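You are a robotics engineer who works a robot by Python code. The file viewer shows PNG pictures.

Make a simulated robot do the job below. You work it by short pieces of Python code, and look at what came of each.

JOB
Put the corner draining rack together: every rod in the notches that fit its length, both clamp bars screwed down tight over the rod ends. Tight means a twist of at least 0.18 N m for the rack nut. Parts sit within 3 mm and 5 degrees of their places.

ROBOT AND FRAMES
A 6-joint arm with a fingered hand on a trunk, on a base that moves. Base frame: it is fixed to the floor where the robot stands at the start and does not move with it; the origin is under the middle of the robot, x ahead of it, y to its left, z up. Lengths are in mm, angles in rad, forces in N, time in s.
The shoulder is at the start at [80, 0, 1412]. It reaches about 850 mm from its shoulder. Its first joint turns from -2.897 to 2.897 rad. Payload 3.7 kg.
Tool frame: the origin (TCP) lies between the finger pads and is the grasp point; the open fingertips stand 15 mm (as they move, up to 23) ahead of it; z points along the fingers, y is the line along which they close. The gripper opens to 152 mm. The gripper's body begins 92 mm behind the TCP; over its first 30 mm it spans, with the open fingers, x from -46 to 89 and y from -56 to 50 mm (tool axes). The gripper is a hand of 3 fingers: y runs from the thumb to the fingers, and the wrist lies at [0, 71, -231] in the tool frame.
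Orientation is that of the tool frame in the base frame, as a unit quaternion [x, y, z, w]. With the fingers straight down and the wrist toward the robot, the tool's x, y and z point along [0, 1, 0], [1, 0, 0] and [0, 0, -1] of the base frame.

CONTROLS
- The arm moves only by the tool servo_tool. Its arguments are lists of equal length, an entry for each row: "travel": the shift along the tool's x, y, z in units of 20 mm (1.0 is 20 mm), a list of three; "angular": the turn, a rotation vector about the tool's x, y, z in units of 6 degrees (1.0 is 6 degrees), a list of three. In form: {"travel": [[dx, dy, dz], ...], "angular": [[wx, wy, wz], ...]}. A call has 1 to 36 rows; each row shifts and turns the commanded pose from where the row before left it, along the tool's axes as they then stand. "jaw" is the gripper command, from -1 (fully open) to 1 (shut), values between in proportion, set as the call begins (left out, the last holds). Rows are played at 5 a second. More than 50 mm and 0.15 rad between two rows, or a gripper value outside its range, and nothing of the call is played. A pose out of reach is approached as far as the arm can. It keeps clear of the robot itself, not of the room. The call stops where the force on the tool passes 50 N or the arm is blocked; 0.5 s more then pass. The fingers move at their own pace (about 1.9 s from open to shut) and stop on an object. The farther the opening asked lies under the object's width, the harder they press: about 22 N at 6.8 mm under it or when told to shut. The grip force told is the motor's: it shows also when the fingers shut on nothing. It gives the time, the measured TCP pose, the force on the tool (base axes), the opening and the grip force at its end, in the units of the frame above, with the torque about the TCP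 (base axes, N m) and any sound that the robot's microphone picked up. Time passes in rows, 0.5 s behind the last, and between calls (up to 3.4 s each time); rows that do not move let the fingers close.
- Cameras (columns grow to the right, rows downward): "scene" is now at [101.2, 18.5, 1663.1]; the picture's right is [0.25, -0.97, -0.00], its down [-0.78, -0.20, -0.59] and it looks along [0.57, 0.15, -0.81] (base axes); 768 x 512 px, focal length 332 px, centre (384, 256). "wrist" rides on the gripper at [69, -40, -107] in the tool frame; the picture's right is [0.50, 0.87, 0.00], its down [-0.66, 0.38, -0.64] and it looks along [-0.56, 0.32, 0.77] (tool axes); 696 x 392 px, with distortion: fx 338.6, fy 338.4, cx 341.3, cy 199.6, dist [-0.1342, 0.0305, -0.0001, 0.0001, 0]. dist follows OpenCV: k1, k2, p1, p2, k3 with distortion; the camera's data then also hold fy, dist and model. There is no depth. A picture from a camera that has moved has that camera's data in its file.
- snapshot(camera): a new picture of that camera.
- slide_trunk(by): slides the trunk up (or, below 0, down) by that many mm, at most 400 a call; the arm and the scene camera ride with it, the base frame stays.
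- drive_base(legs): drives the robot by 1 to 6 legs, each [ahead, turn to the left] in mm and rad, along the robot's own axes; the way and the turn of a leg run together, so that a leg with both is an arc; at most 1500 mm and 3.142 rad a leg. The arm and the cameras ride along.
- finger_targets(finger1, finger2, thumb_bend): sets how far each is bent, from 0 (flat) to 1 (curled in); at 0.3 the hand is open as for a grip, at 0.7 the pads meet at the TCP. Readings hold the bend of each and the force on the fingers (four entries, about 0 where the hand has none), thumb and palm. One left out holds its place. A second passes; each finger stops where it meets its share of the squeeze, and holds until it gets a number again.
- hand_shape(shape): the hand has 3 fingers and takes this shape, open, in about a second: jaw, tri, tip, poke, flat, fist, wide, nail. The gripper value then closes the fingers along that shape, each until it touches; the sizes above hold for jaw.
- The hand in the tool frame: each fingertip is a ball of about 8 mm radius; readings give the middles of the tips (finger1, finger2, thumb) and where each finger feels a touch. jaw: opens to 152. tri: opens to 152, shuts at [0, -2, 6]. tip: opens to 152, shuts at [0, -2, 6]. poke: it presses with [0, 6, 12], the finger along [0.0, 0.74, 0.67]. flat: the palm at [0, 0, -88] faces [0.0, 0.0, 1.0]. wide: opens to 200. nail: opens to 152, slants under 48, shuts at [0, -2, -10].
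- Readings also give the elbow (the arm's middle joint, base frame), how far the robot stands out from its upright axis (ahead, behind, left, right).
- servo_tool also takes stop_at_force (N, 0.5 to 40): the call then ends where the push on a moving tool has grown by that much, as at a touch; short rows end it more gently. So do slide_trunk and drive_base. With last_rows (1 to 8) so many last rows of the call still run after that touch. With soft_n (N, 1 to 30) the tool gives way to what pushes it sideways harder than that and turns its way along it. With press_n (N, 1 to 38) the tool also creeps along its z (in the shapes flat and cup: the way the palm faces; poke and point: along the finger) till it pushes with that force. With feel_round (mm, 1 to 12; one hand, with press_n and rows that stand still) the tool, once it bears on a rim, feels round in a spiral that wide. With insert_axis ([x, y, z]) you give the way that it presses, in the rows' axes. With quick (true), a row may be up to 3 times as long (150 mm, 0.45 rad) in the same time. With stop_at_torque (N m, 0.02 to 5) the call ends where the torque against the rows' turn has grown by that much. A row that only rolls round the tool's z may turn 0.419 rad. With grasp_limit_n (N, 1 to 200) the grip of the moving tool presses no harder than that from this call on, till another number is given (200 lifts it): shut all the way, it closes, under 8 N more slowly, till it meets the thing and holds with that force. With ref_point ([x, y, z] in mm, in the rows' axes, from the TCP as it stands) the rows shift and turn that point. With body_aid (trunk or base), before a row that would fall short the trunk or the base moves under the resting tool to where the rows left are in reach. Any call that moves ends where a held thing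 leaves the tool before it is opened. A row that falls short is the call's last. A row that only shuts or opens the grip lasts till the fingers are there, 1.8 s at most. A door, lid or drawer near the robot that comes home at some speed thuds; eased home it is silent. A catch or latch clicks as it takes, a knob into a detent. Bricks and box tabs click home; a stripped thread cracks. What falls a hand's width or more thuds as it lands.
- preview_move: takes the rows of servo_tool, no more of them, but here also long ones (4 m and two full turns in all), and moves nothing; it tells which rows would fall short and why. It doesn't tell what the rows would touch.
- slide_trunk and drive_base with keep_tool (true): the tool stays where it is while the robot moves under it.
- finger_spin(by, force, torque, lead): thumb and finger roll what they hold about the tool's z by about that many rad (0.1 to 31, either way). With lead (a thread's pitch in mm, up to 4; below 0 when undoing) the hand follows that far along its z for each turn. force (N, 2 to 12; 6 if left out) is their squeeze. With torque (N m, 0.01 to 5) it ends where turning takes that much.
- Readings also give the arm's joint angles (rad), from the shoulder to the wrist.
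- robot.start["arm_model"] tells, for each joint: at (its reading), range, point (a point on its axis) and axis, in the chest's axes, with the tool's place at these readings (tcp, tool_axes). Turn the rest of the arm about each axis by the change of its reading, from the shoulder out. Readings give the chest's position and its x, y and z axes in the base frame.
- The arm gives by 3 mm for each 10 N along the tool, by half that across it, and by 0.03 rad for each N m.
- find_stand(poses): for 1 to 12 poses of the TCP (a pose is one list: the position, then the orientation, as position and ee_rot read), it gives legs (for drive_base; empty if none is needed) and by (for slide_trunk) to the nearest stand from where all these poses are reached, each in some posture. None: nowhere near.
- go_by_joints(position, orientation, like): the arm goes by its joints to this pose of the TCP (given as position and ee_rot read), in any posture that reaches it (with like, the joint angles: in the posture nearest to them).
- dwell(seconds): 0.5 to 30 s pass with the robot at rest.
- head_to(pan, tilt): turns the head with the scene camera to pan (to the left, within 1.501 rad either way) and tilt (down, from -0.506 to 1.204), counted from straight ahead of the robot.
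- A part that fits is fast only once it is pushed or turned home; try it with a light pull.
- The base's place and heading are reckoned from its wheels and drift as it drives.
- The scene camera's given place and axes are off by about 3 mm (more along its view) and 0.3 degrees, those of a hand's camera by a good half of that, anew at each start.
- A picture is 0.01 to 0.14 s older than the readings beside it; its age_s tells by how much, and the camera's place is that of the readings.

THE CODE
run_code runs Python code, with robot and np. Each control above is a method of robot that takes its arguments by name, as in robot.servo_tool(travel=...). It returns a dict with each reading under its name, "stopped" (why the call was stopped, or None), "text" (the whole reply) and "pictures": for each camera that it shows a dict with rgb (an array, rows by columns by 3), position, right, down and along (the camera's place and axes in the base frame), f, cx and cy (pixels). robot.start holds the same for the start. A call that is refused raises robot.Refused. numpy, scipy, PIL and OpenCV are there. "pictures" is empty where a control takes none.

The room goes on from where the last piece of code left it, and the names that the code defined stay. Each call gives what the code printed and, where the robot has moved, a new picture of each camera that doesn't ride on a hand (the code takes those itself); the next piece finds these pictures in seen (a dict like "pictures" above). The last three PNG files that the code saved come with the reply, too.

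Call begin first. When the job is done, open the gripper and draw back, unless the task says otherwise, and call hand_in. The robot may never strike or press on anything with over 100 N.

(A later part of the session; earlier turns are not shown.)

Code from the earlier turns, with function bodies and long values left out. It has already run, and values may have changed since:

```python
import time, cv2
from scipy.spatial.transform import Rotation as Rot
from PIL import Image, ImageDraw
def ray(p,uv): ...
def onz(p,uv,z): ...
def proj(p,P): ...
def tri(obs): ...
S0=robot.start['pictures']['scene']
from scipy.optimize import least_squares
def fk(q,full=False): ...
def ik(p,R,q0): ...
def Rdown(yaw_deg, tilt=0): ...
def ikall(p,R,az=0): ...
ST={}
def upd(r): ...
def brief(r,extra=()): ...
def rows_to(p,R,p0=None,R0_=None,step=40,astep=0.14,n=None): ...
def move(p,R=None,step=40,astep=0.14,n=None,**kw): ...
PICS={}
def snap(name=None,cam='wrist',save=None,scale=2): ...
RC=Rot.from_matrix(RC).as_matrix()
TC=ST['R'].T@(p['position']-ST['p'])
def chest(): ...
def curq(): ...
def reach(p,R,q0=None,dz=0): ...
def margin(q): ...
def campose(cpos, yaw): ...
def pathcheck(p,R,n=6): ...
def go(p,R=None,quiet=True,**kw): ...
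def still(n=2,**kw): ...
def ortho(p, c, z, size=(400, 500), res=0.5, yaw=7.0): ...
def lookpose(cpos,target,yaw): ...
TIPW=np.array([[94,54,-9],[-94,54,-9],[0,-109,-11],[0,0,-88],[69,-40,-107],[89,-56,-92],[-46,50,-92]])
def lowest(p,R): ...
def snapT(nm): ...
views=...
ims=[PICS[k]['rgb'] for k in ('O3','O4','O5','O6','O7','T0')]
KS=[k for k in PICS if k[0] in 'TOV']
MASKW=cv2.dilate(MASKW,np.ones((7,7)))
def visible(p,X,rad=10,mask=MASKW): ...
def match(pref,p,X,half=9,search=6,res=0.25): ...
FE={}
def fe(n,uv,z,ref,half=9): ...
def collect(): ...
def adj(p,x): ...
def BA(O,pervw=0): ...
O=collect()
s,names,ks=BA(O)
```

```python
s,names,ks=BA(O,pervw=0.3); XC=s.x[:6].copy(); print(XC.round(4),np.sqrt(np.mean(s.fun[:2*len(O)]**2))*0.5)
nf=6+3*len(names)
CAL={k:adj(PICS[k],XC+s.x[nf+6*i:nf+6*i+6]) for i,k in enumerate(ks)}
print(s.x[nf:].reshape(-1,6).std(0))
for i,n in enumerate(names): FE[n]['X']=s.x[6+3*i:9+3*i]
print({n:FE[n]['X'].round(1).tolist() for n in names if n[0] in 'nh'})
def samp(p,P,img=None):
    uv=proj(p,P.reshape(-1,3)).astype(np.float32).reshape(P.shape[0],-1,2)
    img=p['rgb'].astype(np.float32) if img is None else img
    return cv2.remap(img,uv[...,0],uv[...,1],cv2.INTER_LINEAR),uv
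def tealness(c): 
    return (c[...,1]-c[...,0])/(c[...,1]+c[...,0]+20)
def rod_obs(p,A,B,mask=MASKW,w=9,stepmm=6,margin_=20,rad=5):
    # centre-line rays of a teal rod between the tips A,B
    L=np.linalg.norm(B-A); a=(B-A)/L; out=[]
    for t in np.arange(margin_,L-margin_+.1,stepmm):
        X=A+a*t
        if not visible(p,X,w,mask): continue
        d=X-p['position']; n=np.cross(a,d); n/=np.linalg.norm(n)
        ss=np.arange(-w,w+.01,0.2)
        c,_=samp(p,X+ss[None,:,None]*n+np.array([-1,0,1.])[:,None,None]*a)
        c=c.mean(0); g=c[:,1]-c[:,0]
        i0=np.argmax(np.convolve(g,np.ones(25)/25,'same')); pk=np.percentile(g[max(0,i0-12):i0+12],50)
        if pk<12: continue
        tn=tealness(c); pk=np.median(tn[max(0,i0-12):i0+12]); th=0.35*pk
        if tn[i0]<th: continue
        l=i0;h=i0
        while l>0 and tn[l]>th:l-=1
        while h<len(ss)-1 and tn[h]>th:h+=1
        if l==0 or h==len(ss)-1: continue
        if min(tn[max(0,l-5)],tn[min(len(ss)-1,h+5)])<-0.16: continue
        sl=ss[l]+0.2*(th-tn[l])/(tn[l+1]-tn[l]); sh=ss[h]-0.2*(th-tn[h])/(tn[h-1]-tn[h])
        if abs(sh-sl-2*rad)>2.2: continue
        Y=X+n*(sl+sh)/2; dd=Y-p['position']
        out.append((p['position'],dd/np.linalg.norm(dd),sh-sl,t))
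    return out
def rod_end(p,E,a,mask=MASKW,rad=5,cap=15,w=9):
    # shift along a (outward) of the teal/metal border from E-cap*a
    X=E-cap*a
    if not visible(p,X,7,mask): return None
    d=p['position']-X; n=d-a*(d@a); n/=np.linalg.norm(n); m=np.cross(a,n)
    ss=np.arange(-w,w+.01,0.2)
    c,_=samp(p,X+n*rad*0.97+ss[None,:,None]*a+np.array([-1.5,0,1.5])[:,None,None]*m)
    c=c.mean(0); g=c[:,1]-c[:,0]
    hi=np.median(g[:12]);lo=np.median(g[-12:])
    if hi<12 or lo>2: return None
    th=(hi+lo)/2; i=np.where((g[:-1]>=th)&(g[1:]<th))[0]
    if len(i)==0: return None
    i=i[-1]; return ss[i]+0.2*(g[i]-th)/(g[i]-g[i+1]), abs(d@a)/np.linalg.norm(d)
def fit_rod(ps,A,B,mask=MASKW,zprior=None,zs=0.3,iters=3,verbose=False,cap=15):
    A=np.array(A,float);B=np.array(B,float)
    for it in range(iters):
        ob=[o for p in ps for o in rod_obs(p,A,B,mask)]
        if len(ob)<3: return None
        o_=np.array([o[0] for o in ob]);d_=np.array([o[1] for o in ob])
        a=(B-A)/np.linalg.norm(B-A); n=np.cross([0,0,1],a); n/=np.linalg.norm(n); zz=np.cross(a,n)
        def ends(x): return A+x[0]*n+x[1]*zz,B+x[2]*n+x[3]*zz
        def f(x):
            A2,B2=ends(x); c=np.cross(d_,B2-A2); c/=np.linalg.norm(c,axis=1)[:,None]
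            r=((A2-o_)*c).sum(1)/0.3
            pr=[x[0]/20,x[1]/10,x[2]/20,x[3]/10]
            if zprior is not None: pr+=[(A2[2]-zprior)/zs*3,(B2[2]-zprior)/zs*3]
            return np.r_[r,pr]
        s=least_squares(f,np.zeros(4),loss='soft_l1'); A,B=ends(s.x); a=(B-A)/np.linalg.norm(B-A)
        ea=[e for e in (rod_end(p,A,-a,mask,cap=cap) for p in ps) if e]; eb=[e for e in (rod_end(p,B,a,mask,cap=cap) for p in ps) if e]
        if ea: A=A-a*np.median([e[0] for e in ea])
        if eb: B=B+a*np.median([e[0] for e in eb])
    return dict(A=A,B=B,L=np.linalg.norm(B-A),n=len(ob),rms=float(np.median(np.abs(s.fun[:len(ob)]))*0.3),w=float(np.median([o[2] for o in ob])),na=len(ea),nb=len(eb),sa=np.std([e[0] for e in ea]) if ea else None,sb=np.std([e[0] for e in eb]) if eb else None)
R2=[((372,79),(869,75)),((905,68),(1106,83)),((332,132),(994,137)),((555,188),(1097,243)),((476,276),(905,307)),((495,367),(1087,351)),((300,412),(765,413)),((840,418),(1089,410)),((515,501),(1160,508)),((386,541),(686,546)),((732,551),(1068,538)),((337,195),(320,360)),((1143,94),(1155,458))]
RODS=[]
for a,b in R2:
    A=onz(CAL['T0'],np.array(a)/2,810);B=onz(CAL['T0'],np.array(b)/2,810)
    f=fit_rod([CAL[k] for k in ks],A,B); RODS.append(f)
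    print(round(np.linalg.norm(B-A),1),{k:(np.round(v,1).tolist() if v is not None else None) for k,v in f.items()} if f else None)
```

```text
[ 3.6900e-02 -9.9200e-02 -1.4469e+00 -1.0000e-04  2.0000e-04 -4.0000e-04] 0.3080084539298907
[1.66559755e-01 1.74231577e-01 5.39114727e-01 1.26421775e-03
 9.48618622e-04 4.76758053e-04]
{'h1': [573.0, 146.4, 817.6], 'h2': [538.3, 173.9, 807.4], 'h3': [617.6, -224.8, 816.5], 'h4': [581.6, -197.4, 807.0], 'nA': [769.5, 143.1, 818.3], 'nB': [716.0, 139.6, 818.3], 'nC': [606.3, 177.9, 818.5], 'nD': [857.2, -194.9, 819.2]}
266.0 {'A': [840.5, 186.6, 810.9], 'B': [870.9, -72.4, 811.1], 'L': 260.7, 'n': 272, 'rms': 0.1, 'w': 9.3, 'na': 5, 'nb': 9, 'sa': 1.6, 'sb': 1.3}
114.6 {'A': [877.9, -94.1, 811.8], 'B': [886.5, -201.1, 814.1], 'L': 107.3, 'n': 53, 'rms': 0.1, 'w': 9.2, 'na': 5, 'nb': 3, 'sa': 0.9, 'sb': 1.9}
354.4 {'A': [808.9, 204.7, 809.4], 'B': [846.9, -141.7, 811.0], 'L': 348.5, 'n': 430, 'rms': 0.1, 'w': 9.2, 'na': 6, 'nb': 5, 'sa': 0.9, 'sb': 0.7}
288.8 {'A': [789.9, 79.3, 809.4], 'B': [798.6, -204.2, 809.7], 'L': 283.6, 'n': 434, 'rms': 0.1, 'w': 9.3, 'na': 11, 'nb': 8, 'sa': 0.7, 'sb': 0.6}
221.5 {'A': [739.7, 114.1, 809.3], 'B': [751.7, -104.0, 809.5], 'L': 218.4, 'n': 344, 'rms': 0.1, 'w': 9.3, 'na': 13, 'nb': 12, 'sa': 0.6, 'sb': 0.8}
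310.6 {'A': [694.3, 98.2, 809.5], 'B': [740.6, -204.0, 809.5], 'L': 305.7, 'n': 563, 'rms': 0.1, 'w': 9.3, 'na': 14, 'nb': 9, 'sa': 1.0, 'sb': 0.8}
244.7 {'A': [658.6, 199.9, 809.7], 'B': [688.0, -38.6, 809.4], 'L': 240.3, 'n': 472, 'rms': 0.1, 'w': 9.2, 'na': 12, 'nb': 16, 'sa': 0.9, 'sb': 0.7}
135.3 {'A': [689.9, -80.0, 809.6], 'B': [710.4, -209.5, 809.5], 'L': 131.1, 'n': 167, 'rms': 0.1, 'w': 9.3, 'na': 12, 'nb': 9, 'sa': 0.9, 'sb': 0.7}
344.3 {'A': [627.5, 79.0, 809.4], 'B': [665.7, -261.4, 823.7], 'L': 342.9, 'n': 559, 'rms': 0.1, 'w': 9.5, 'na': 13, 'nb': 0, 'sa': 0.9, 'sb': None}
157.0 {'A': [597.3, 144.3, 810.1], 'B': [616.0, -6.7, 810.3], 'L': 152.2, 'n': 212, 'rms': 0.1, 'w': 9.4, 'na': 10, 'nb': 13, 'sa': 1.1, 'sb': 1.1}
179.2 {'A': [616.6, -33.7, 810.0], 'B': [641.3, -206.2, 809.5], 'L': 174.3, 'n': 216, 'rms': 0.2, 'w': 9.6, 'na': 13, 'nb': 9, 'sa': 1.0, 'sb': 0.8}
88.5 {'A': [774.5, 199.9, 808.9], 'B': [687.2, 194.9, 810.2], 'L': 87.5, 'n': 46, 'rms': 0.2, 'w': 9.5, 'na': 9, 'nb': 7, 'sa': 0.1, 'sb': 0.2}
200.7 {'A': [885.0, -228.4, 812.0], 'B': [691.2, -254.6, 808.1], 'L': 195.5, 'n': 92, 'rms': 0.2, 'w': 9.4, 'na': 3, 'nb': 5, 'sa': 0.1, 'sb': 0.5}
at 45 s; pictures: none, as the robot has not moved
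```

```python
def sweep(X,zs,half=6,keys=None):
    out=[]
    pr=CAL[X[1]]
    for z in zs:
        Y=onz(pr,X[0],z); a=ortho(pr,Y,z,(2*half,2*half),0.25)[0].astype(float); a-=a.mean((0,1)); sc=[]
        for k in (keys or ks):
            if k!=X[1] and visible(CAL[k],Y,half):
                b=ortho(CAL[k],Y,z,(2*half,2*half),0.25)[0].astype(float); b-=b.mean((0,1)); sc.append((a*b).sum()/np.sqrt((a*a).sum()*(b*b).sum()))
        out.append(np.mean(sc))
    i=int(np.argmax(out)); return zs[i],round(out[i],2),onz(pr,X[0],zs[i]).round(1)
zs=np.arange(800,840,1.)
for nm,uv,k in (('horn',(170+495/3,30+288/3),'T2'),('horn',(170+527/3,30+408/3),'T2'),('horn',(170+594/3,488/3),'T1'),('horn',(130+679/3,30+520/3),'T3'),('block',(170+481/3,620/3),'T1'),('rimBL',(170+78/3,30+112/3),'T2'),('rimBR',(130+1260/3,30+112/3),'T3'),('rimFL',(170+72/3,1042/3),'T1')):
    print(nm,sweep((uv,k),zs,half=4 if nm=='horn' else 7))
def mosaic(keys,c,z,size,res,yaw=7.07,src=None):
    src=CAL if src is None else src
    best=None
    for k in keys:
        p=src[k]; im,back,fwd=ortho(p,c,z,size,res,yaw)
        m=dict(p); m['rgb']=np.dstack([(1-MASKW)*255]*3).astype(np.uint8); mk=ortho(m,c,z,size,res,yaw)[0][...,0]>250
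        H,W=mk.shape; cj,ci=fwd(p['position']); jj,ii=np.meshgrid(np.arange(W),np.arange(H))
        sc=np.where(mk,-np.hypot(jj-cj,ii-ci)*res-(p['position'][2]-z)*0.8,-1e9)
        if best is None: best=sc; out=im.copy()
        else:
            w=sc>best; out[w]=im[w]; best=np.maximum(best,sc)
    return out,back,fwd
im,back,fwd=mosaic(['T0','T1','T2','T3','T4'],[730,-20],812,(400,520),0.36)
I=Image.fromarray(im); d=ImageDraw.Draw(I)
for i,f in enumerate(RODS):
    d.line([fwd(f['A']),fwd(f['B'])],fill=(255,255,0)); d.text(fwd((f['A']+f['B'])/2),'%d: %d'%(i,f['L']),fill=(255,255,255))
I.save('a.png')
```

```text
horn (np.float64(818.0), np.float64(0.82), array([811.2, 113. , 818. ]))
horn (np.float64(818.0), np.float64(0.67), array([782.8, 101.6, 818. ]))
horn (np.float64(819.0), np.float64(0.82), array([666. ,  73.3, 819. ]))
horn (np.float64(819.0), np.float64(0.37), array([776.5, -98.5, 819. ]))
block (np.float64(813.0), np.float64(0.82), array([631.4,  96.2, 813. ]))
rimBL (np.float64(821.0), np.float64(0.92), array([843.9, 223. , 821. ]))
rimBR (np.float64(824.0), np.float64(0.87), array([ 898.8, -233.5,  824. ]))
rimFL (np.float64(821.0), np.float64(0.84), array([515.4, 184. , 821. ]))
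at 45 s; pictures: a.png
```

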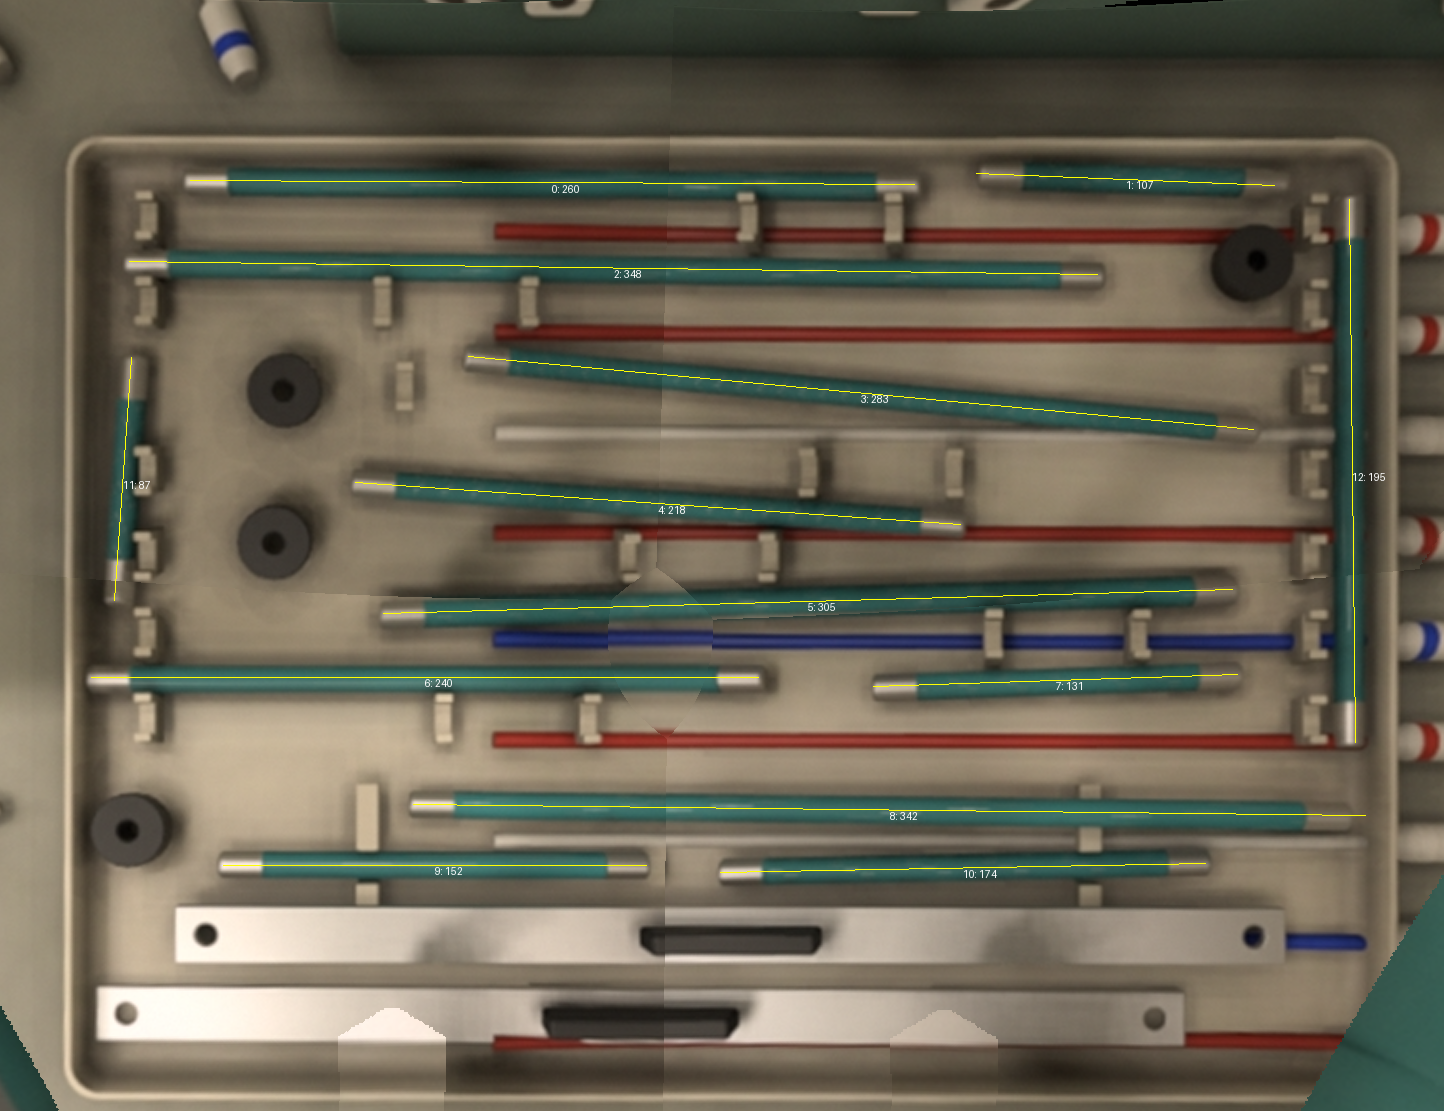

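```python
go([600,20,1000],Rdown(30))
S1=snap('S1','scene')
print('table FL',tri([(S0,(41,274)),(S1,(49,286))]))
print('table FR',tri([(seen['scene'],(594,434)),(CAL['V2'],(1301-696,190))]))
print('yellow tray FR',tri([(S0,(238,337)),(S1,(243,362))]))
print('blue tray FR',tri([(S0,(265,369)),(S1,(268,391))]))
print('stud BL',tri([(S0,(249.5,180.5)),(S1,(268,202))]))
Image.fromarray(S0['rgb'][250:420,20:320]).resize((1500,850),Image.LANCZOS).save('a.png')
Image.fromarray(S1['rgb'][260:430,30:330]).resize((1500,850),Image.LANCZOS).save('b.png')
```

```text
table FL (array([ 368.54091622, 1151.3425385 ,  829.48011057]), [0.9621218624180324, 0.9621218624176359])
table FR (array([ 563.86992548, -350.93780422,  803.22727723]), [0.2552440450369292, 0.2552440450370097])
yellow tray FR (array([458.16460802, 706.28266654, 416.83742973]), [2.707460475521931, 2.7074604755221103])
blue tray FR (array([441.70116737, 689.48005758,  86.50051771]), [0.7152969755491595, 0.7152969755489004])
stud BL (array([888.51863511, 735.61753618, 848.76520726]), [0.5403547066683443, 0.5403547066683979])
at 46 s; pictures: scene, a.png, b.png
```

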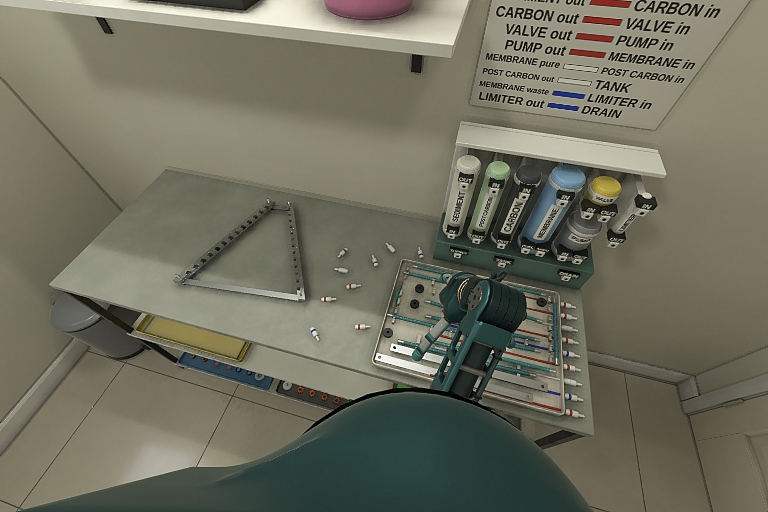

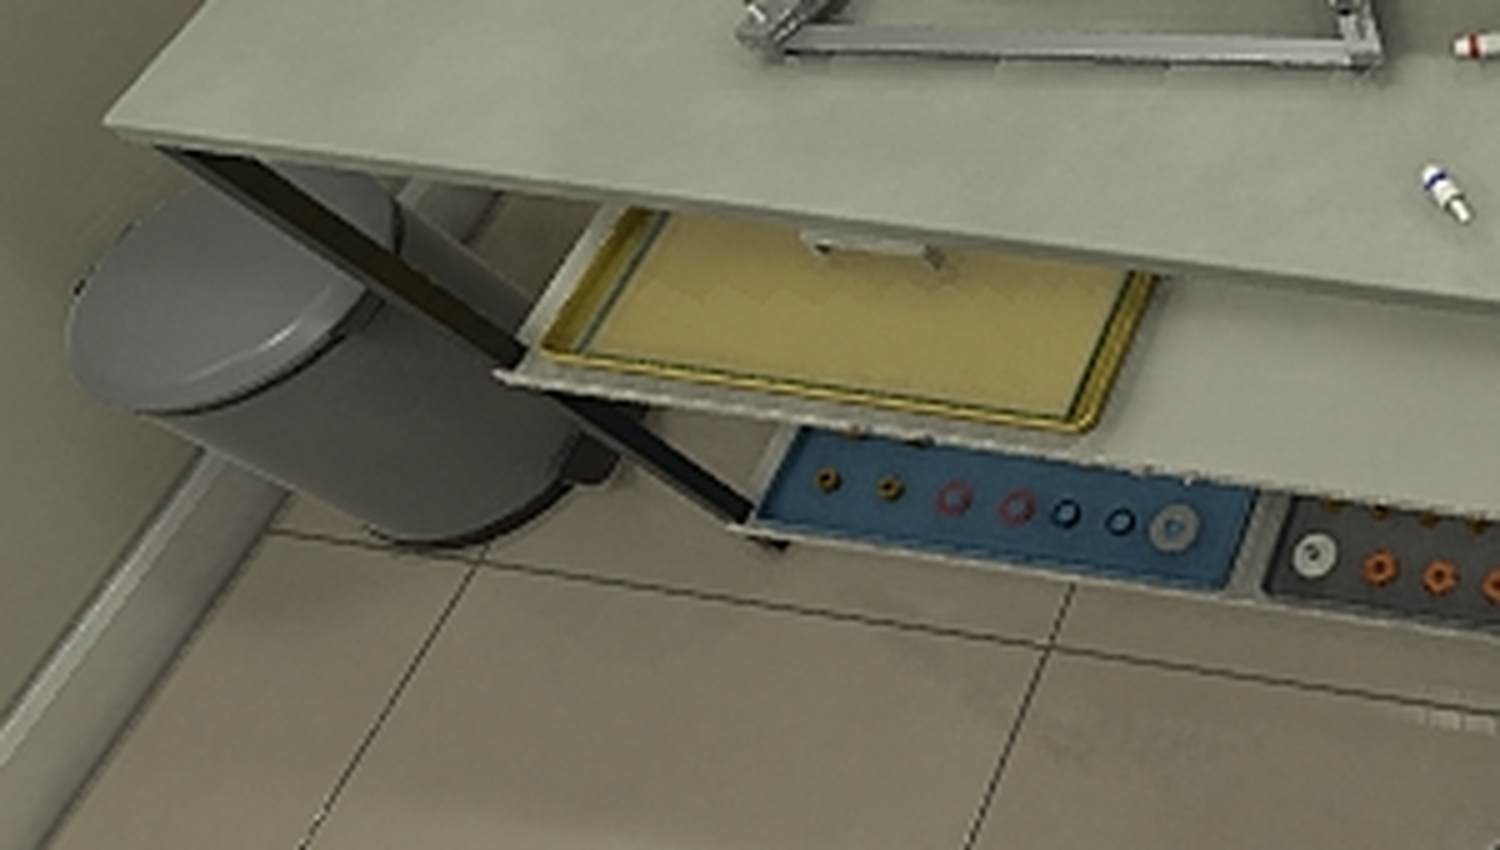

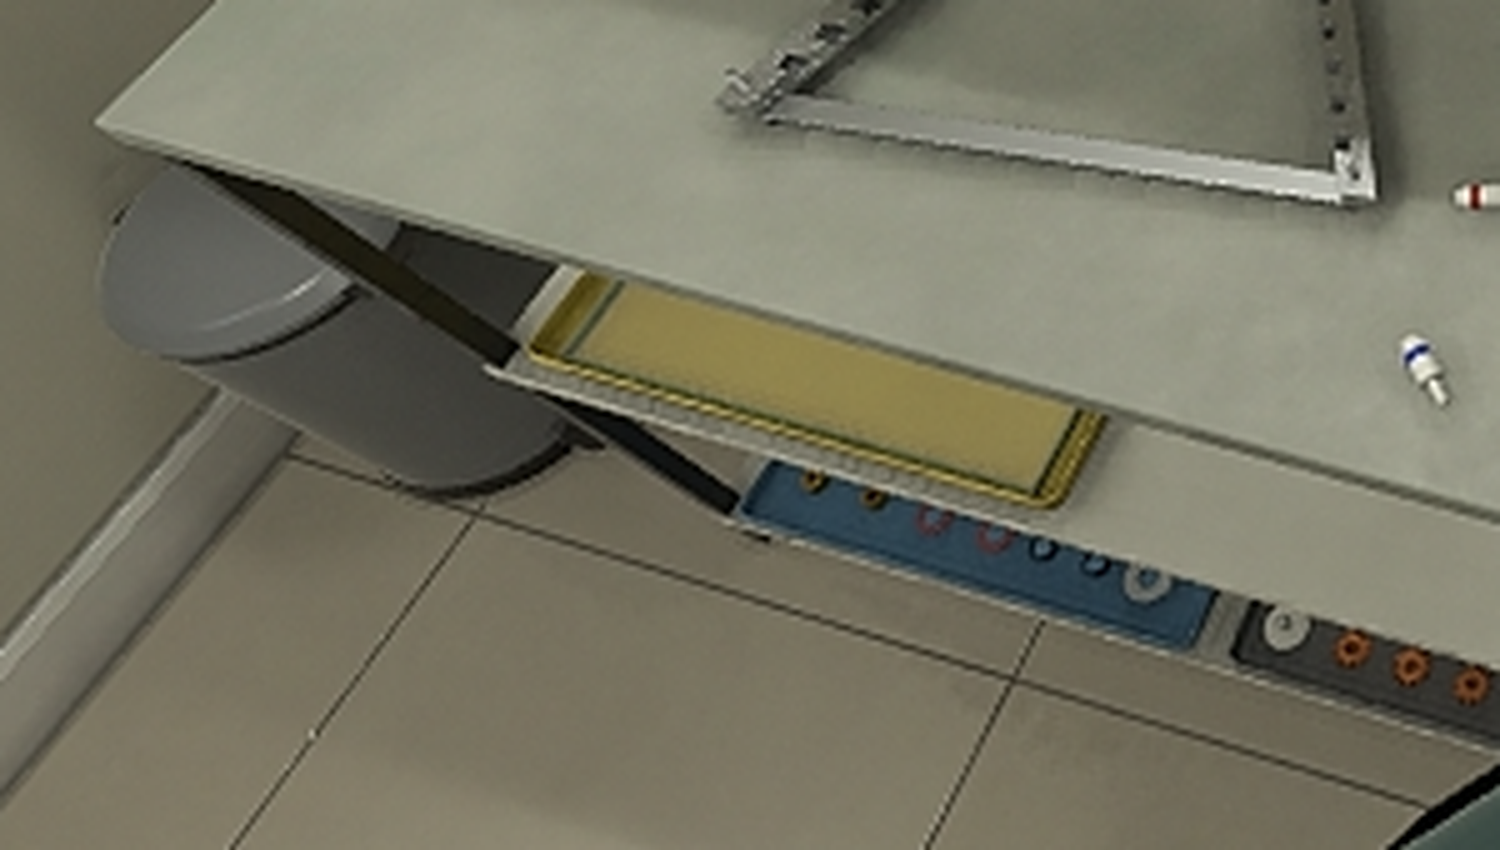

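```python
TY=np.radians(7.07); EU=np.array([np.cos(TY),np.sin(TY),0]); EV=np.array([-np.sin(TY),np.cos(TY),0]); EZ=np.array([0,0,1.])
def UV(U,V,z=0): return U*EU+V*EV+z*EZ
def toUV(P): P=np.array(P); return np.array([P@EU,P@EV,P[2]])
def wrap(a): return (a+np.pi)%(2*np.pi)-np.pi
def base(): return np.array(ST['r']['robot x, y, heading'],float)
def goto_base(xy,h,back=None):
    b=base(); d=np.array(xy[:2])-b[:2]; L=np.linalg.norm(d); legs=[]
    if L>3:
        a=np.arctan2(d[1],d[0])
        if back is None: back=abs(wrap(a-b[2]))+abs(wrap(h-a))>abs(wrap(a+np.pi-b[2]))+abs(wrap(h-a-np.pi))
        if back: a=wrap(a+np.pi); L=-L
        legs=[[0,float(wrap(a-b[2]))],[float(L),0],[0,float(wrap(h-a))]]
    else: legs=[[0,float(wrap(h-b[2]))]]
    r=upd(robot.drive_base(legs=legs))
    print('base',np.round(legs,2).tolist(),r['stopped'],base(),toUV([*base()[:2],0]).round())
    return r
import pickle
r=goto_base(UV(205,660),TY-0.05,back=False); print(r['text'])
r=upd(robot.head_to(pan=0,tilt=0.95))
```

```text
base [[0.0, 1.52], [659.31, 0.0], [0.0, -1.57]] None [9.810e+01 6.833e+02 1.040e-01] [181. 666.   0.]
clock: 57.2
position: [531.5, 674.0, 1002.6]
ee_rot: [0.858, -0.514, 0.0, -0.001]
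force: [-0.6, -0.8, 1.3]
ft_torque: [0.01, 0.01, 0.0]
finger_gap: 198.6
finger_force: 0.1
shape: wide
bend: [0.08, 0.09, 0.03]
finger forces: [0.0, 0.1, 0.1, 0.0, 0.0, 0.1]
fingertips: [[94.7, 55.1, -9.4], [-94.4, 54.3, -9.1], [-0.1, -109.3, -12.0]]
joint angles: [0.276, 0.131, 0.0, 2.199, 0.415, -1.731, 2.67]
elbow: [256.3, 677.1, 1074.7]
trunk travel left (down, up): [-772.0, 68.0]
robot x, y, heading: [98.1, 683.3, 0.104]
stands out: [540.0, 268.0, 304.0, 304.0]
chest position: [100.7, 683.3, 1412.6]
chest axes: [[0.9947, 0.1029, 0.0], [-0.1029, 0.9947, 0.0003], [0.0, -0.0003, 1.0]]
head pan, tilt: [0.257, 0.935]
at 58 s; pictures: scene
```

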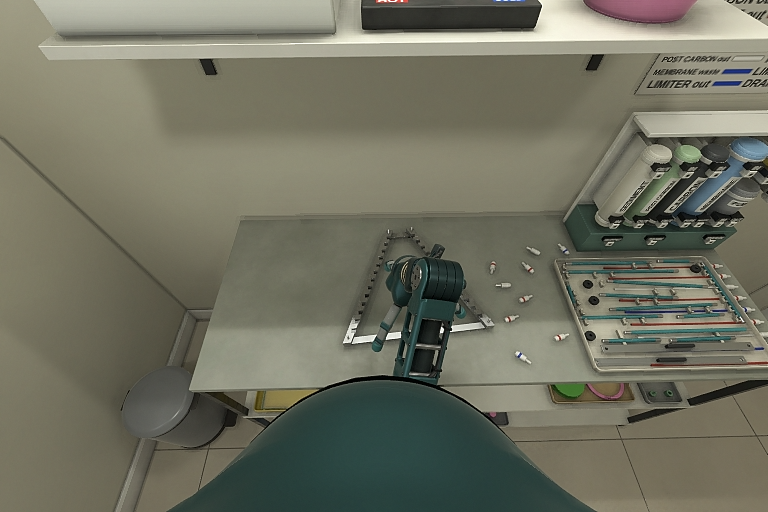

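```python
r=upd(robot.drive_base(legs=[[35,0]])); print(r['stopped'],base(),toUV([*base()[:2],0]))
RK={}
views={'R0':(UV(760,585,1170),12),'R1':(UV(700,680,1060),12),'R2':(UV(700,490,1060),12),'R3':(UV(820,640,1050),12),'R4':(UV(820,540,1050),12),'R5':(UV(900,600,1040),5)}
for nm,(cp,yw) in views.items():
    p,R=campose(cp,yw); w,m,q=pathcheck(p,R); print(nm,p.round(),round(lowest(p,R)),round(w,1),round(m,2),q.round(2))
    if w<1 and m>0.03 and lowest(p,R)>835:
        go(p,R); RK[nm]=snapT(nm)
Image.fromarray(PICS['R0']['rgb']).resize((1392,784),Image.LANCZOS).save('a.png')
ims=[RK[k]['rgb'] for k in RK]
while len(ims)<6: ims.append(ims[0]*0)
Image.fromarray(np.vstack([np.hstack(ims[i:i+2]) for i in (0,2,4)])).save('b.png')
```

```text
None [1.344e+02 6.891e+02 1.010e-01] [218.19381299 667.31823741   0.        ]
R0 [ 690.  676. 1039.] 966 0.0 0.35 [ 0.46  0.18  0.    1.96  1.05 -1.5   1.58]
R1 [619. 763. 929.] 856 0.0 0.57 [ 0.22 -0.15  0.    1.91  1.02 -1.11  1.36]
R2 [642. 574. 929.] 856 0.0 0.41 [ 0.78  0.14  0.    1.58  1.18 -1.6   1.07]
R3 [743. 738. 919.] 846 0.0 0.5 [ 0.25  0.22  0.    1.43  1.08 -1.08  1.24]
R4 [755. 639. 919.] 846 0.0 0.74 [ 0.48  0.35  0.    1.24  1.16 -1.27  1.07]
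R5 [827. 707. 909.] 836 0.0 0.8 [ 0.25  0.49  0.    0.96  1.16 -0.89  1.1 ]
at 73 s; pictures: scene, a.png, b.png
```

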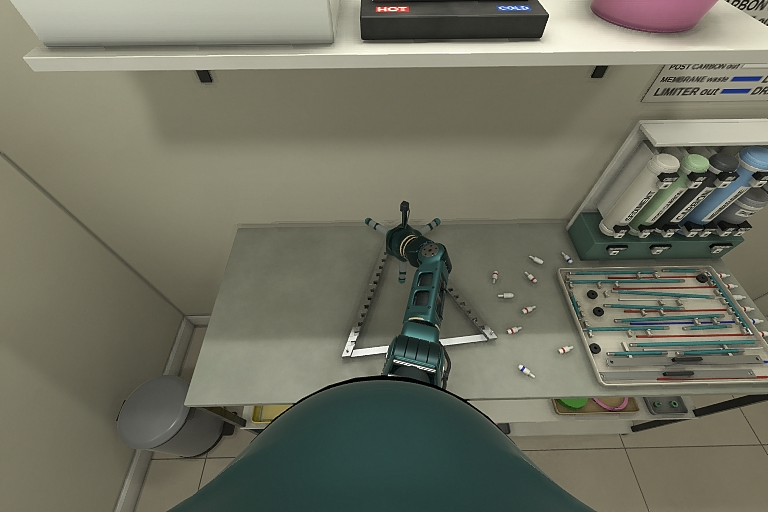

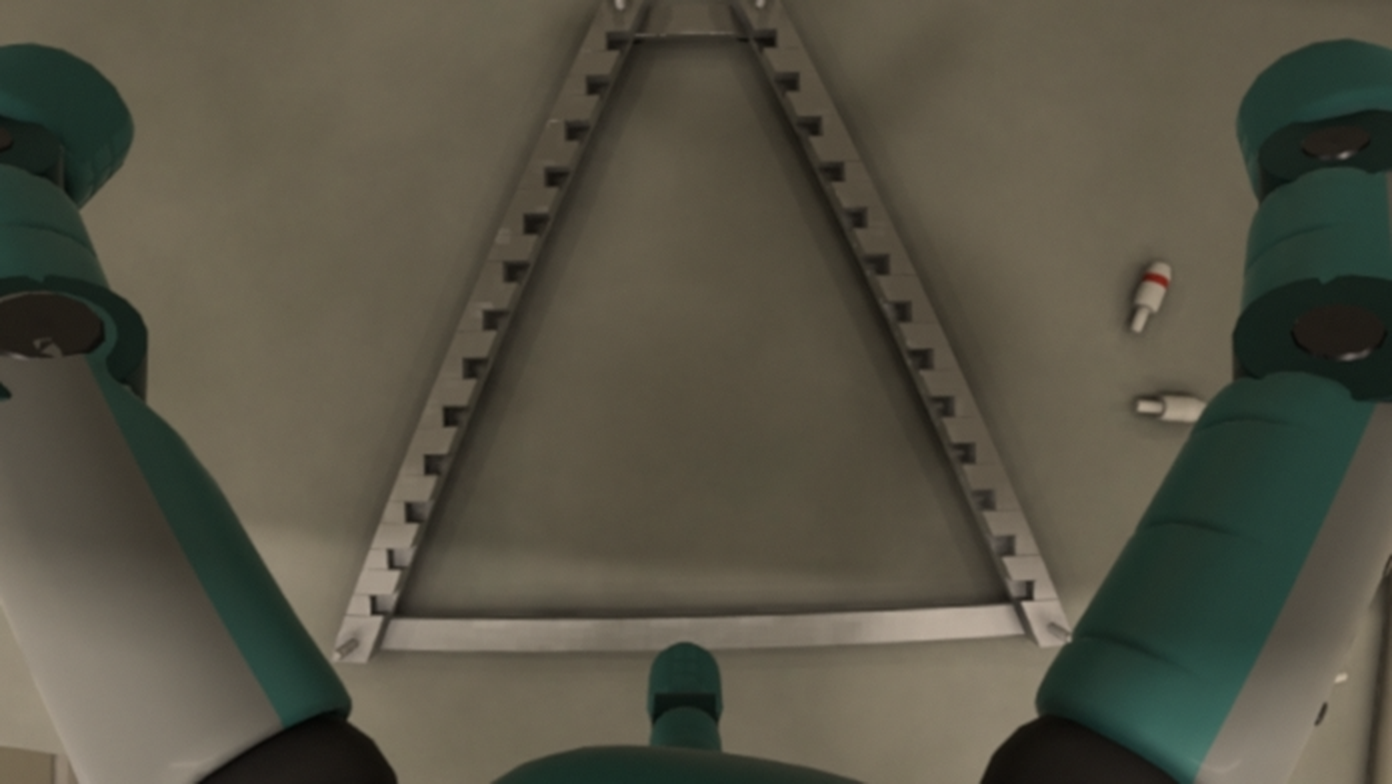

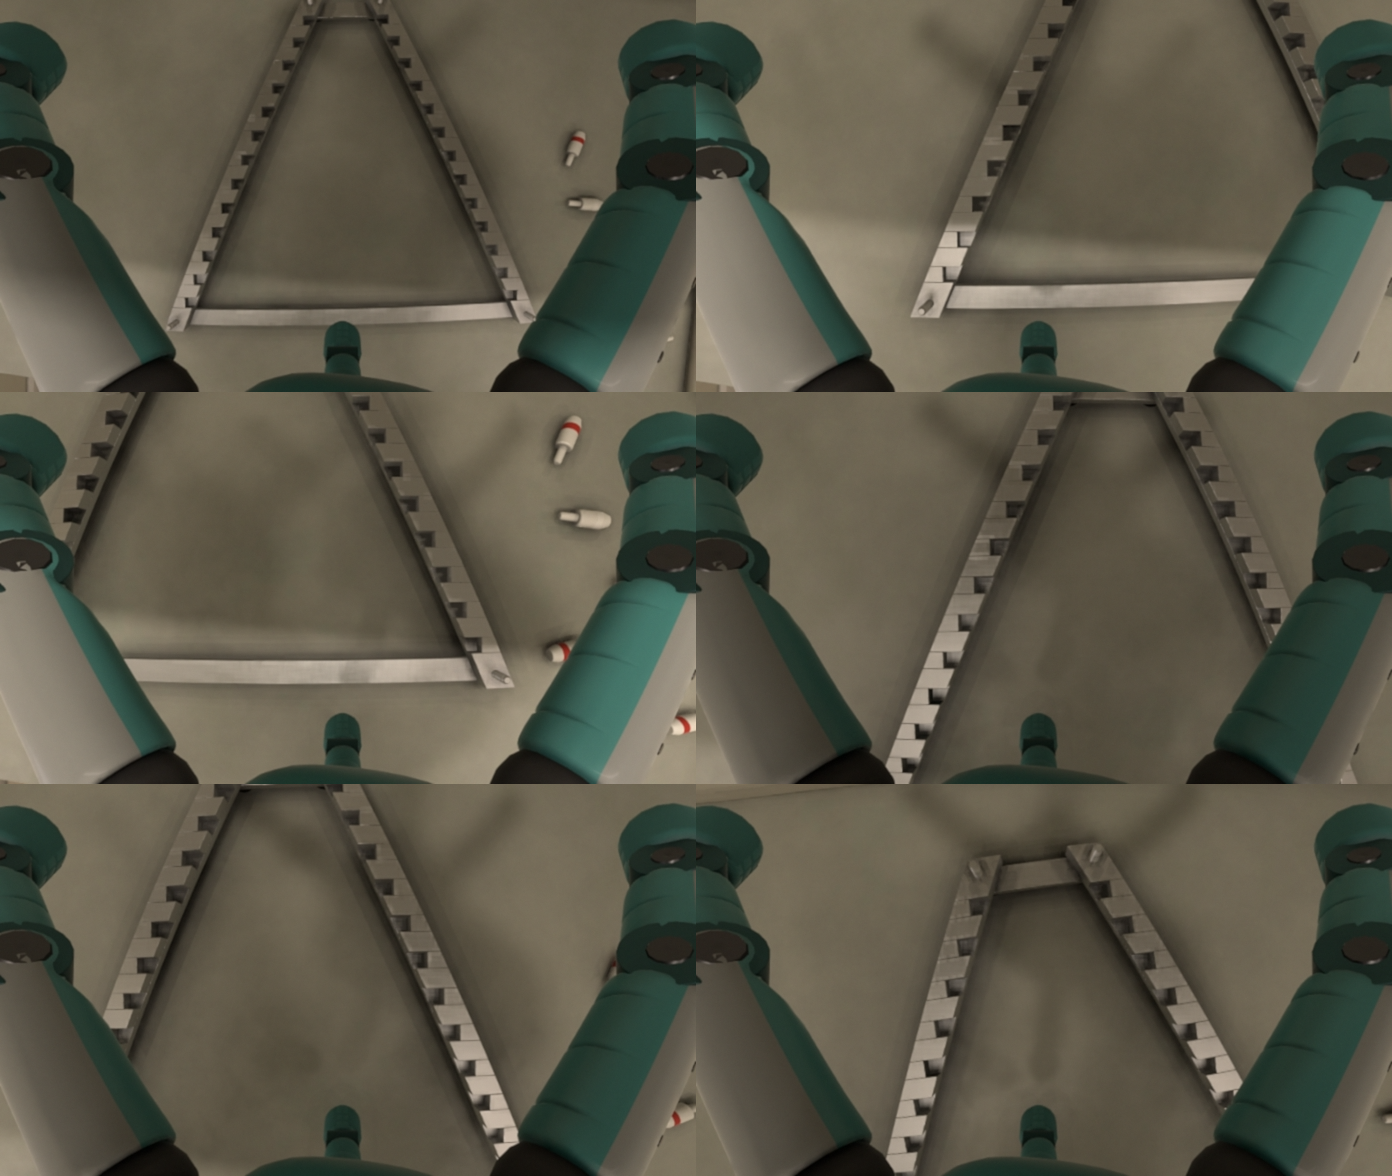

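```python
for k in RK: CAL[k]=adj(PICS[k],XC)
rk=list(RK)
zs=np.arange(800,850,1.)
print('FL corner',sweep(((911-696,318),'R1'),zs,half=6,keys=rk))
print('notch L',sweep(((957-696,240),'R1'),zs,half=6,keys=rk))
print('notch R',sweep(((1166-696,1011-784),'R5'),zs,half=6,keys=rk))
print('notch L',sweep(((925-696,1064-784),'R5'),zs,half=6,keys=rk))
Image.fromarray(PICS['R1']['rgb'][130:330,190:390]).resize((1200,1200),Image.LANCZOS).save('a.png')
Image.fromarray(PICS['R5']['rgb'][45:245,240:480]).resize((1440,1200),Image.LANCZOS).save('b.png')
Image.fromarray(PICS['R2']['rgb'][110:310,360:560]).resize((1200,1200),Image.LANCZOS).save('c.png')
```

```text
numpy/_core/fromnumeric.py:3860: RuntimeWarning: Mean of empty slice.
  return _methods._mean(a, axis=axis, dtype=dtype,
numpy/_core/_methods.py:144: RuntimeWarning: invalid value encountered in scalar divide
  ret = ret.dtype.type(ret / rcount)
FL corner (np.float64(800.0), np.float64(nan), array([492.5, 839.5, 800. ]))
notch L (np.float64(827.0), np.float64(0.82), array([567.7, 809.6, 827. ]))
notch R (np.float64(824.0), np.float64(0.78), array([807. , 618.9, 824. ]))
notch L (np.float64(825.0), np.float64(0.88), array([758. , 774.2, 825. ]))
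at 73 s; pictures: a.png, b.png, c.png
```

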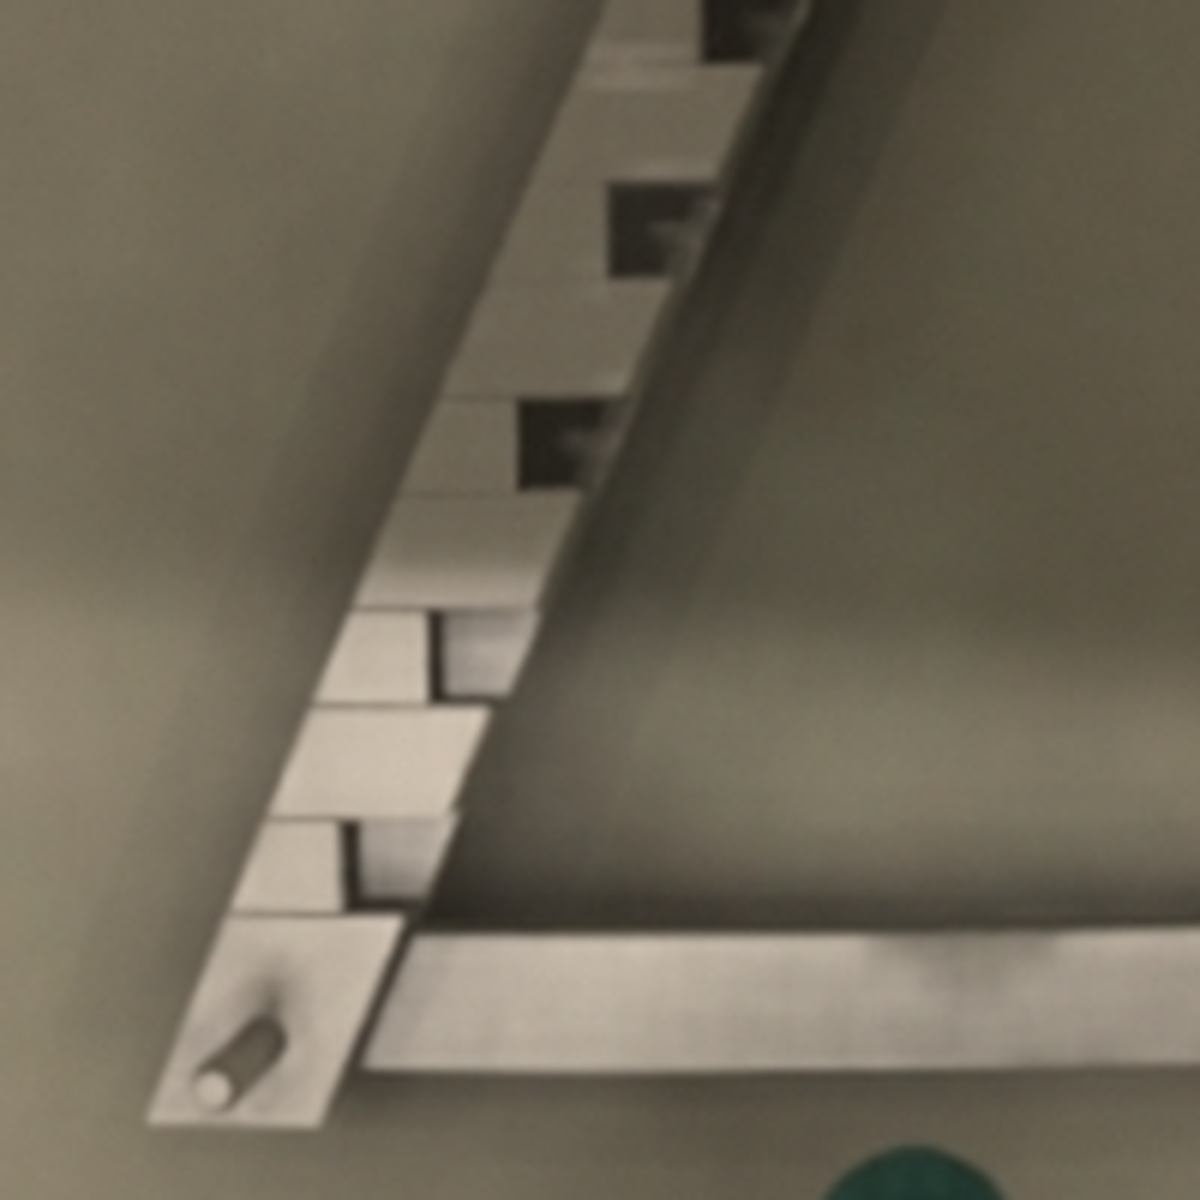

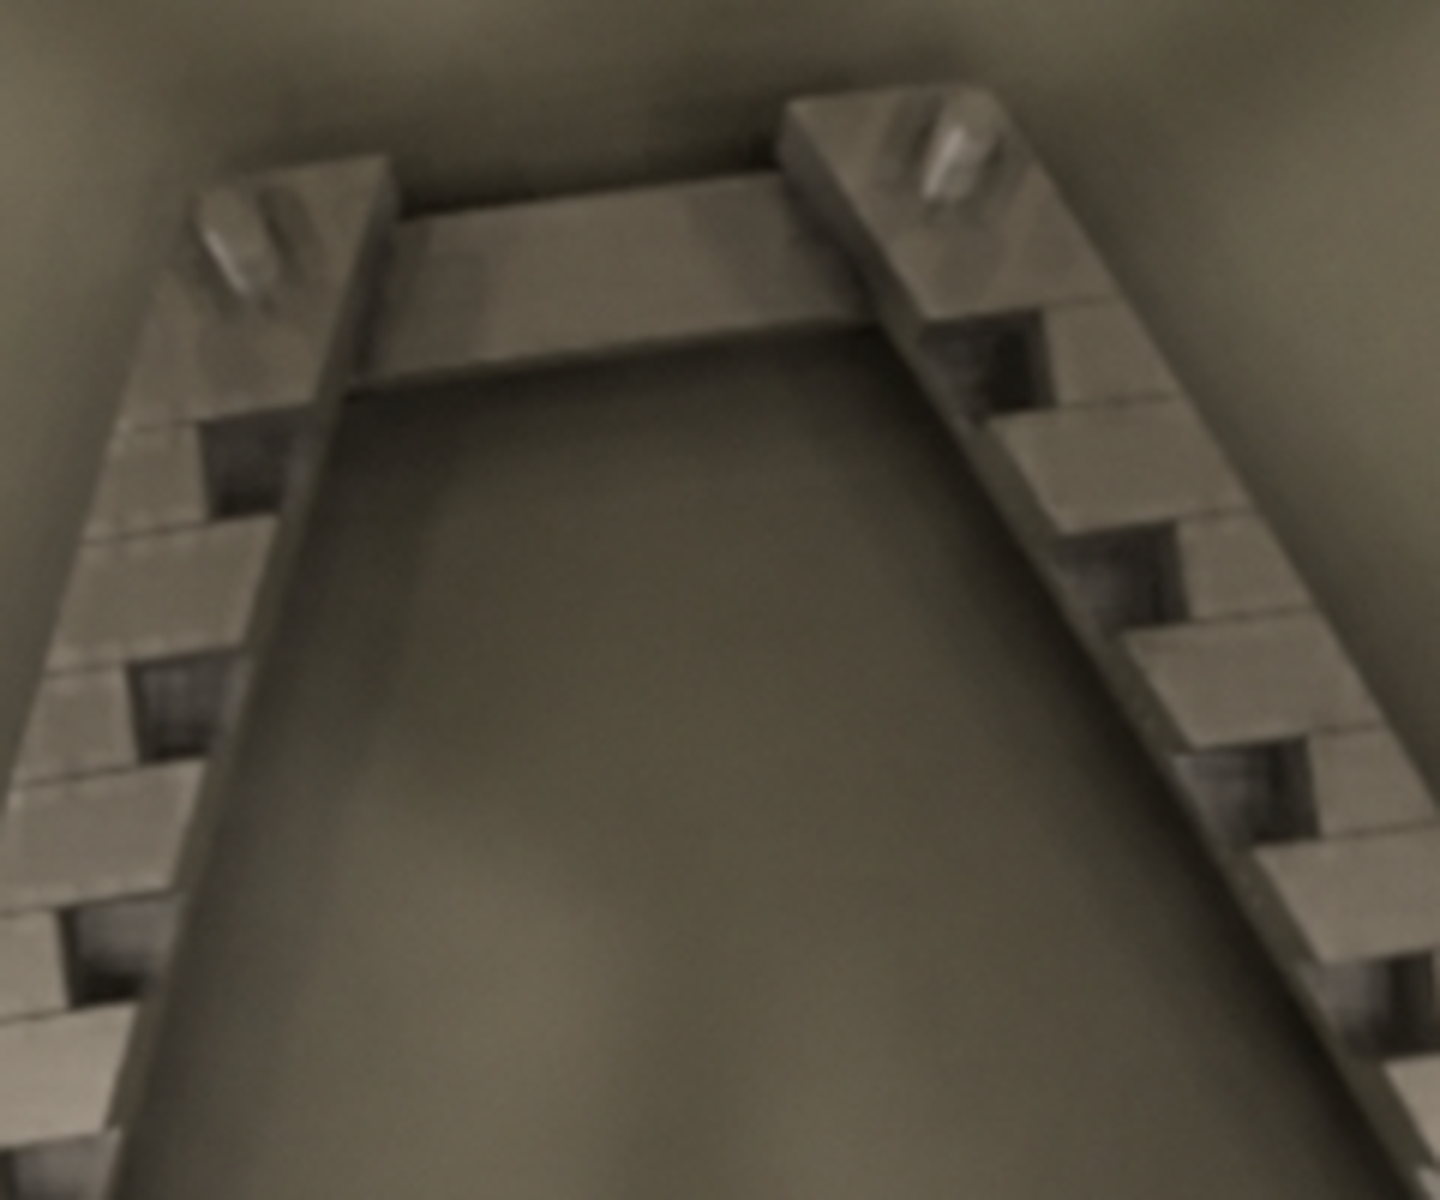

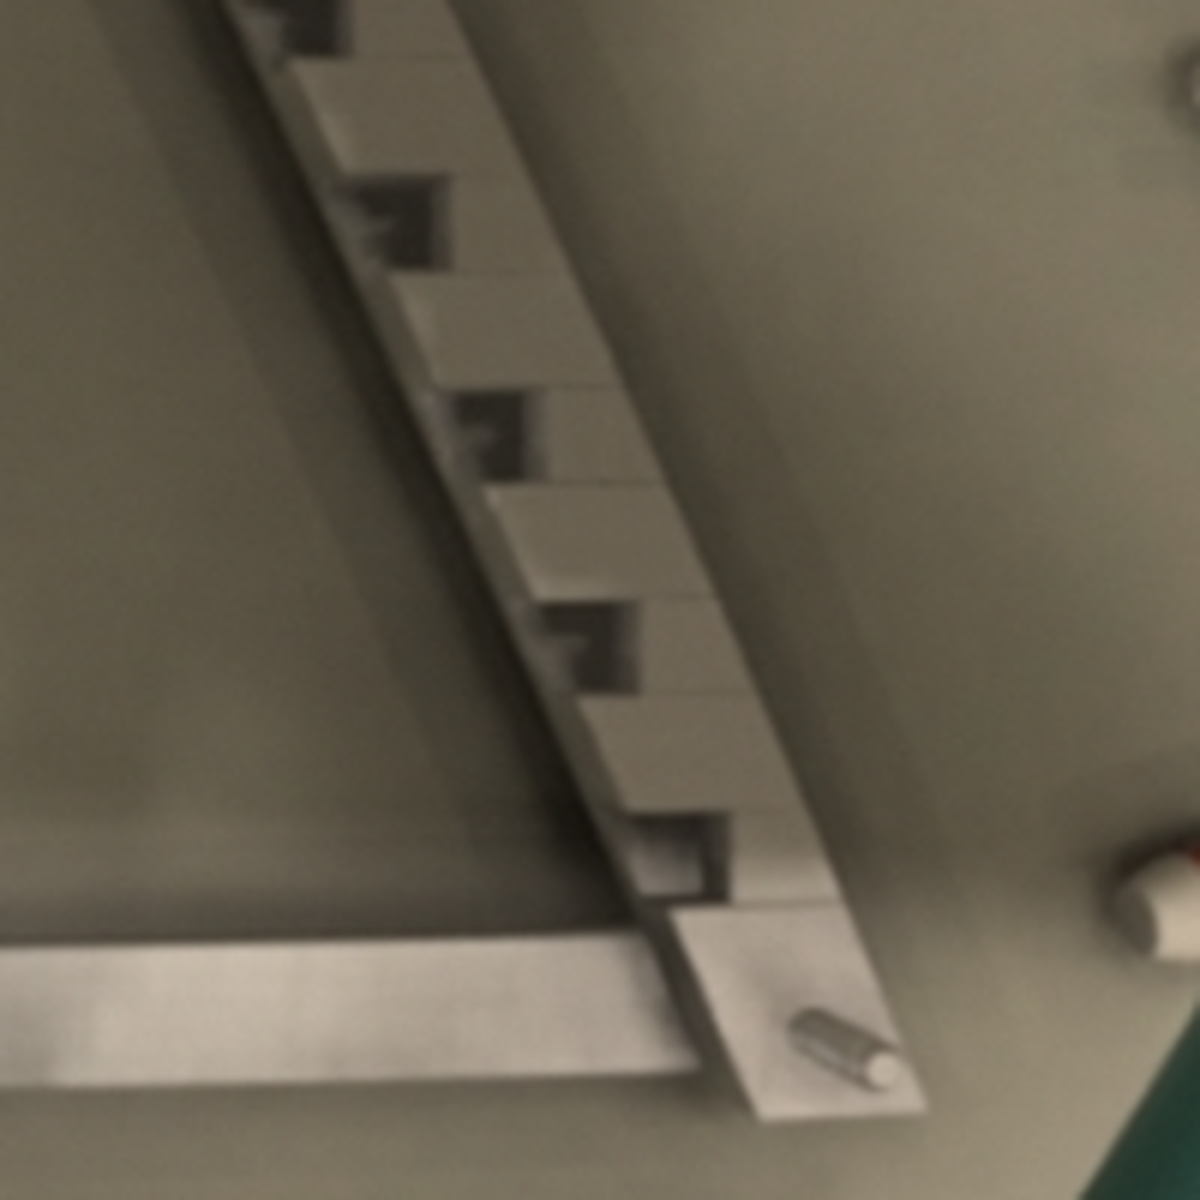

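```python
im,back,fwd=mosaic(['R0','R1','R2','R3','R4','R5'],[705,675],825.5,(440,440),0.33,yaw=13)
Image.fromarray(np.clip(im.astype(float)*1.5,0,255).astype(np.uint8)).save('a.png')
def zoomuv(x0,y0,s,j,i): return (x0+(j+0.5)/s-0.5,y0+(i+0.5)/s-0.5)
for nm,k,args in (('FLstud base','R1',(190,130,6,265,1040)),('FRstud base','R2',(360,110,6,810,1028)),('BLstud base','R5',(240,45,6,252,275)),('BRstud base','R5',(240,45,6,948,178)),('n12L far','R1',(190,130,6,338,819)),('n12L near','R1',(190,130,6,344,912)),('n12R far','R2',(360,110,6,731,812)),('n12R near','R2',(360,110,6,731,904)),('n0L far','R5',(240,45,6,197,420)),('n0L near','R5',(240,45,6,210,518)),('n0R far','R5',(240,45,6,1045,309)),('n0R near','R5',(240,45,6,1057,404))):
    print(nm,onz(CAL[k],zoomuv(*args),825.5).round(1))
```

```text
FLstud base [518.2 820.3 825.5]
FRstud base [602.3 451.8 825.5]
BLstud base [885.2 750.7 825.5]
BRstud base [902.9 675.9 825.5]
n12L far [546.7 816.8 825.5]
n12L near [535.8 813.9 825.5]
n12R far [625.7 467.6 825.5]
n12R near [615.  465.1 825.5]
n0L far [868.6 755.  825.5]
n0L near [858.  752.5 825.5]
n0R far [889.3 664.1 825.5]
n0R near [878.9 662.  825.5]
at 73 s; pictures: a.png
```

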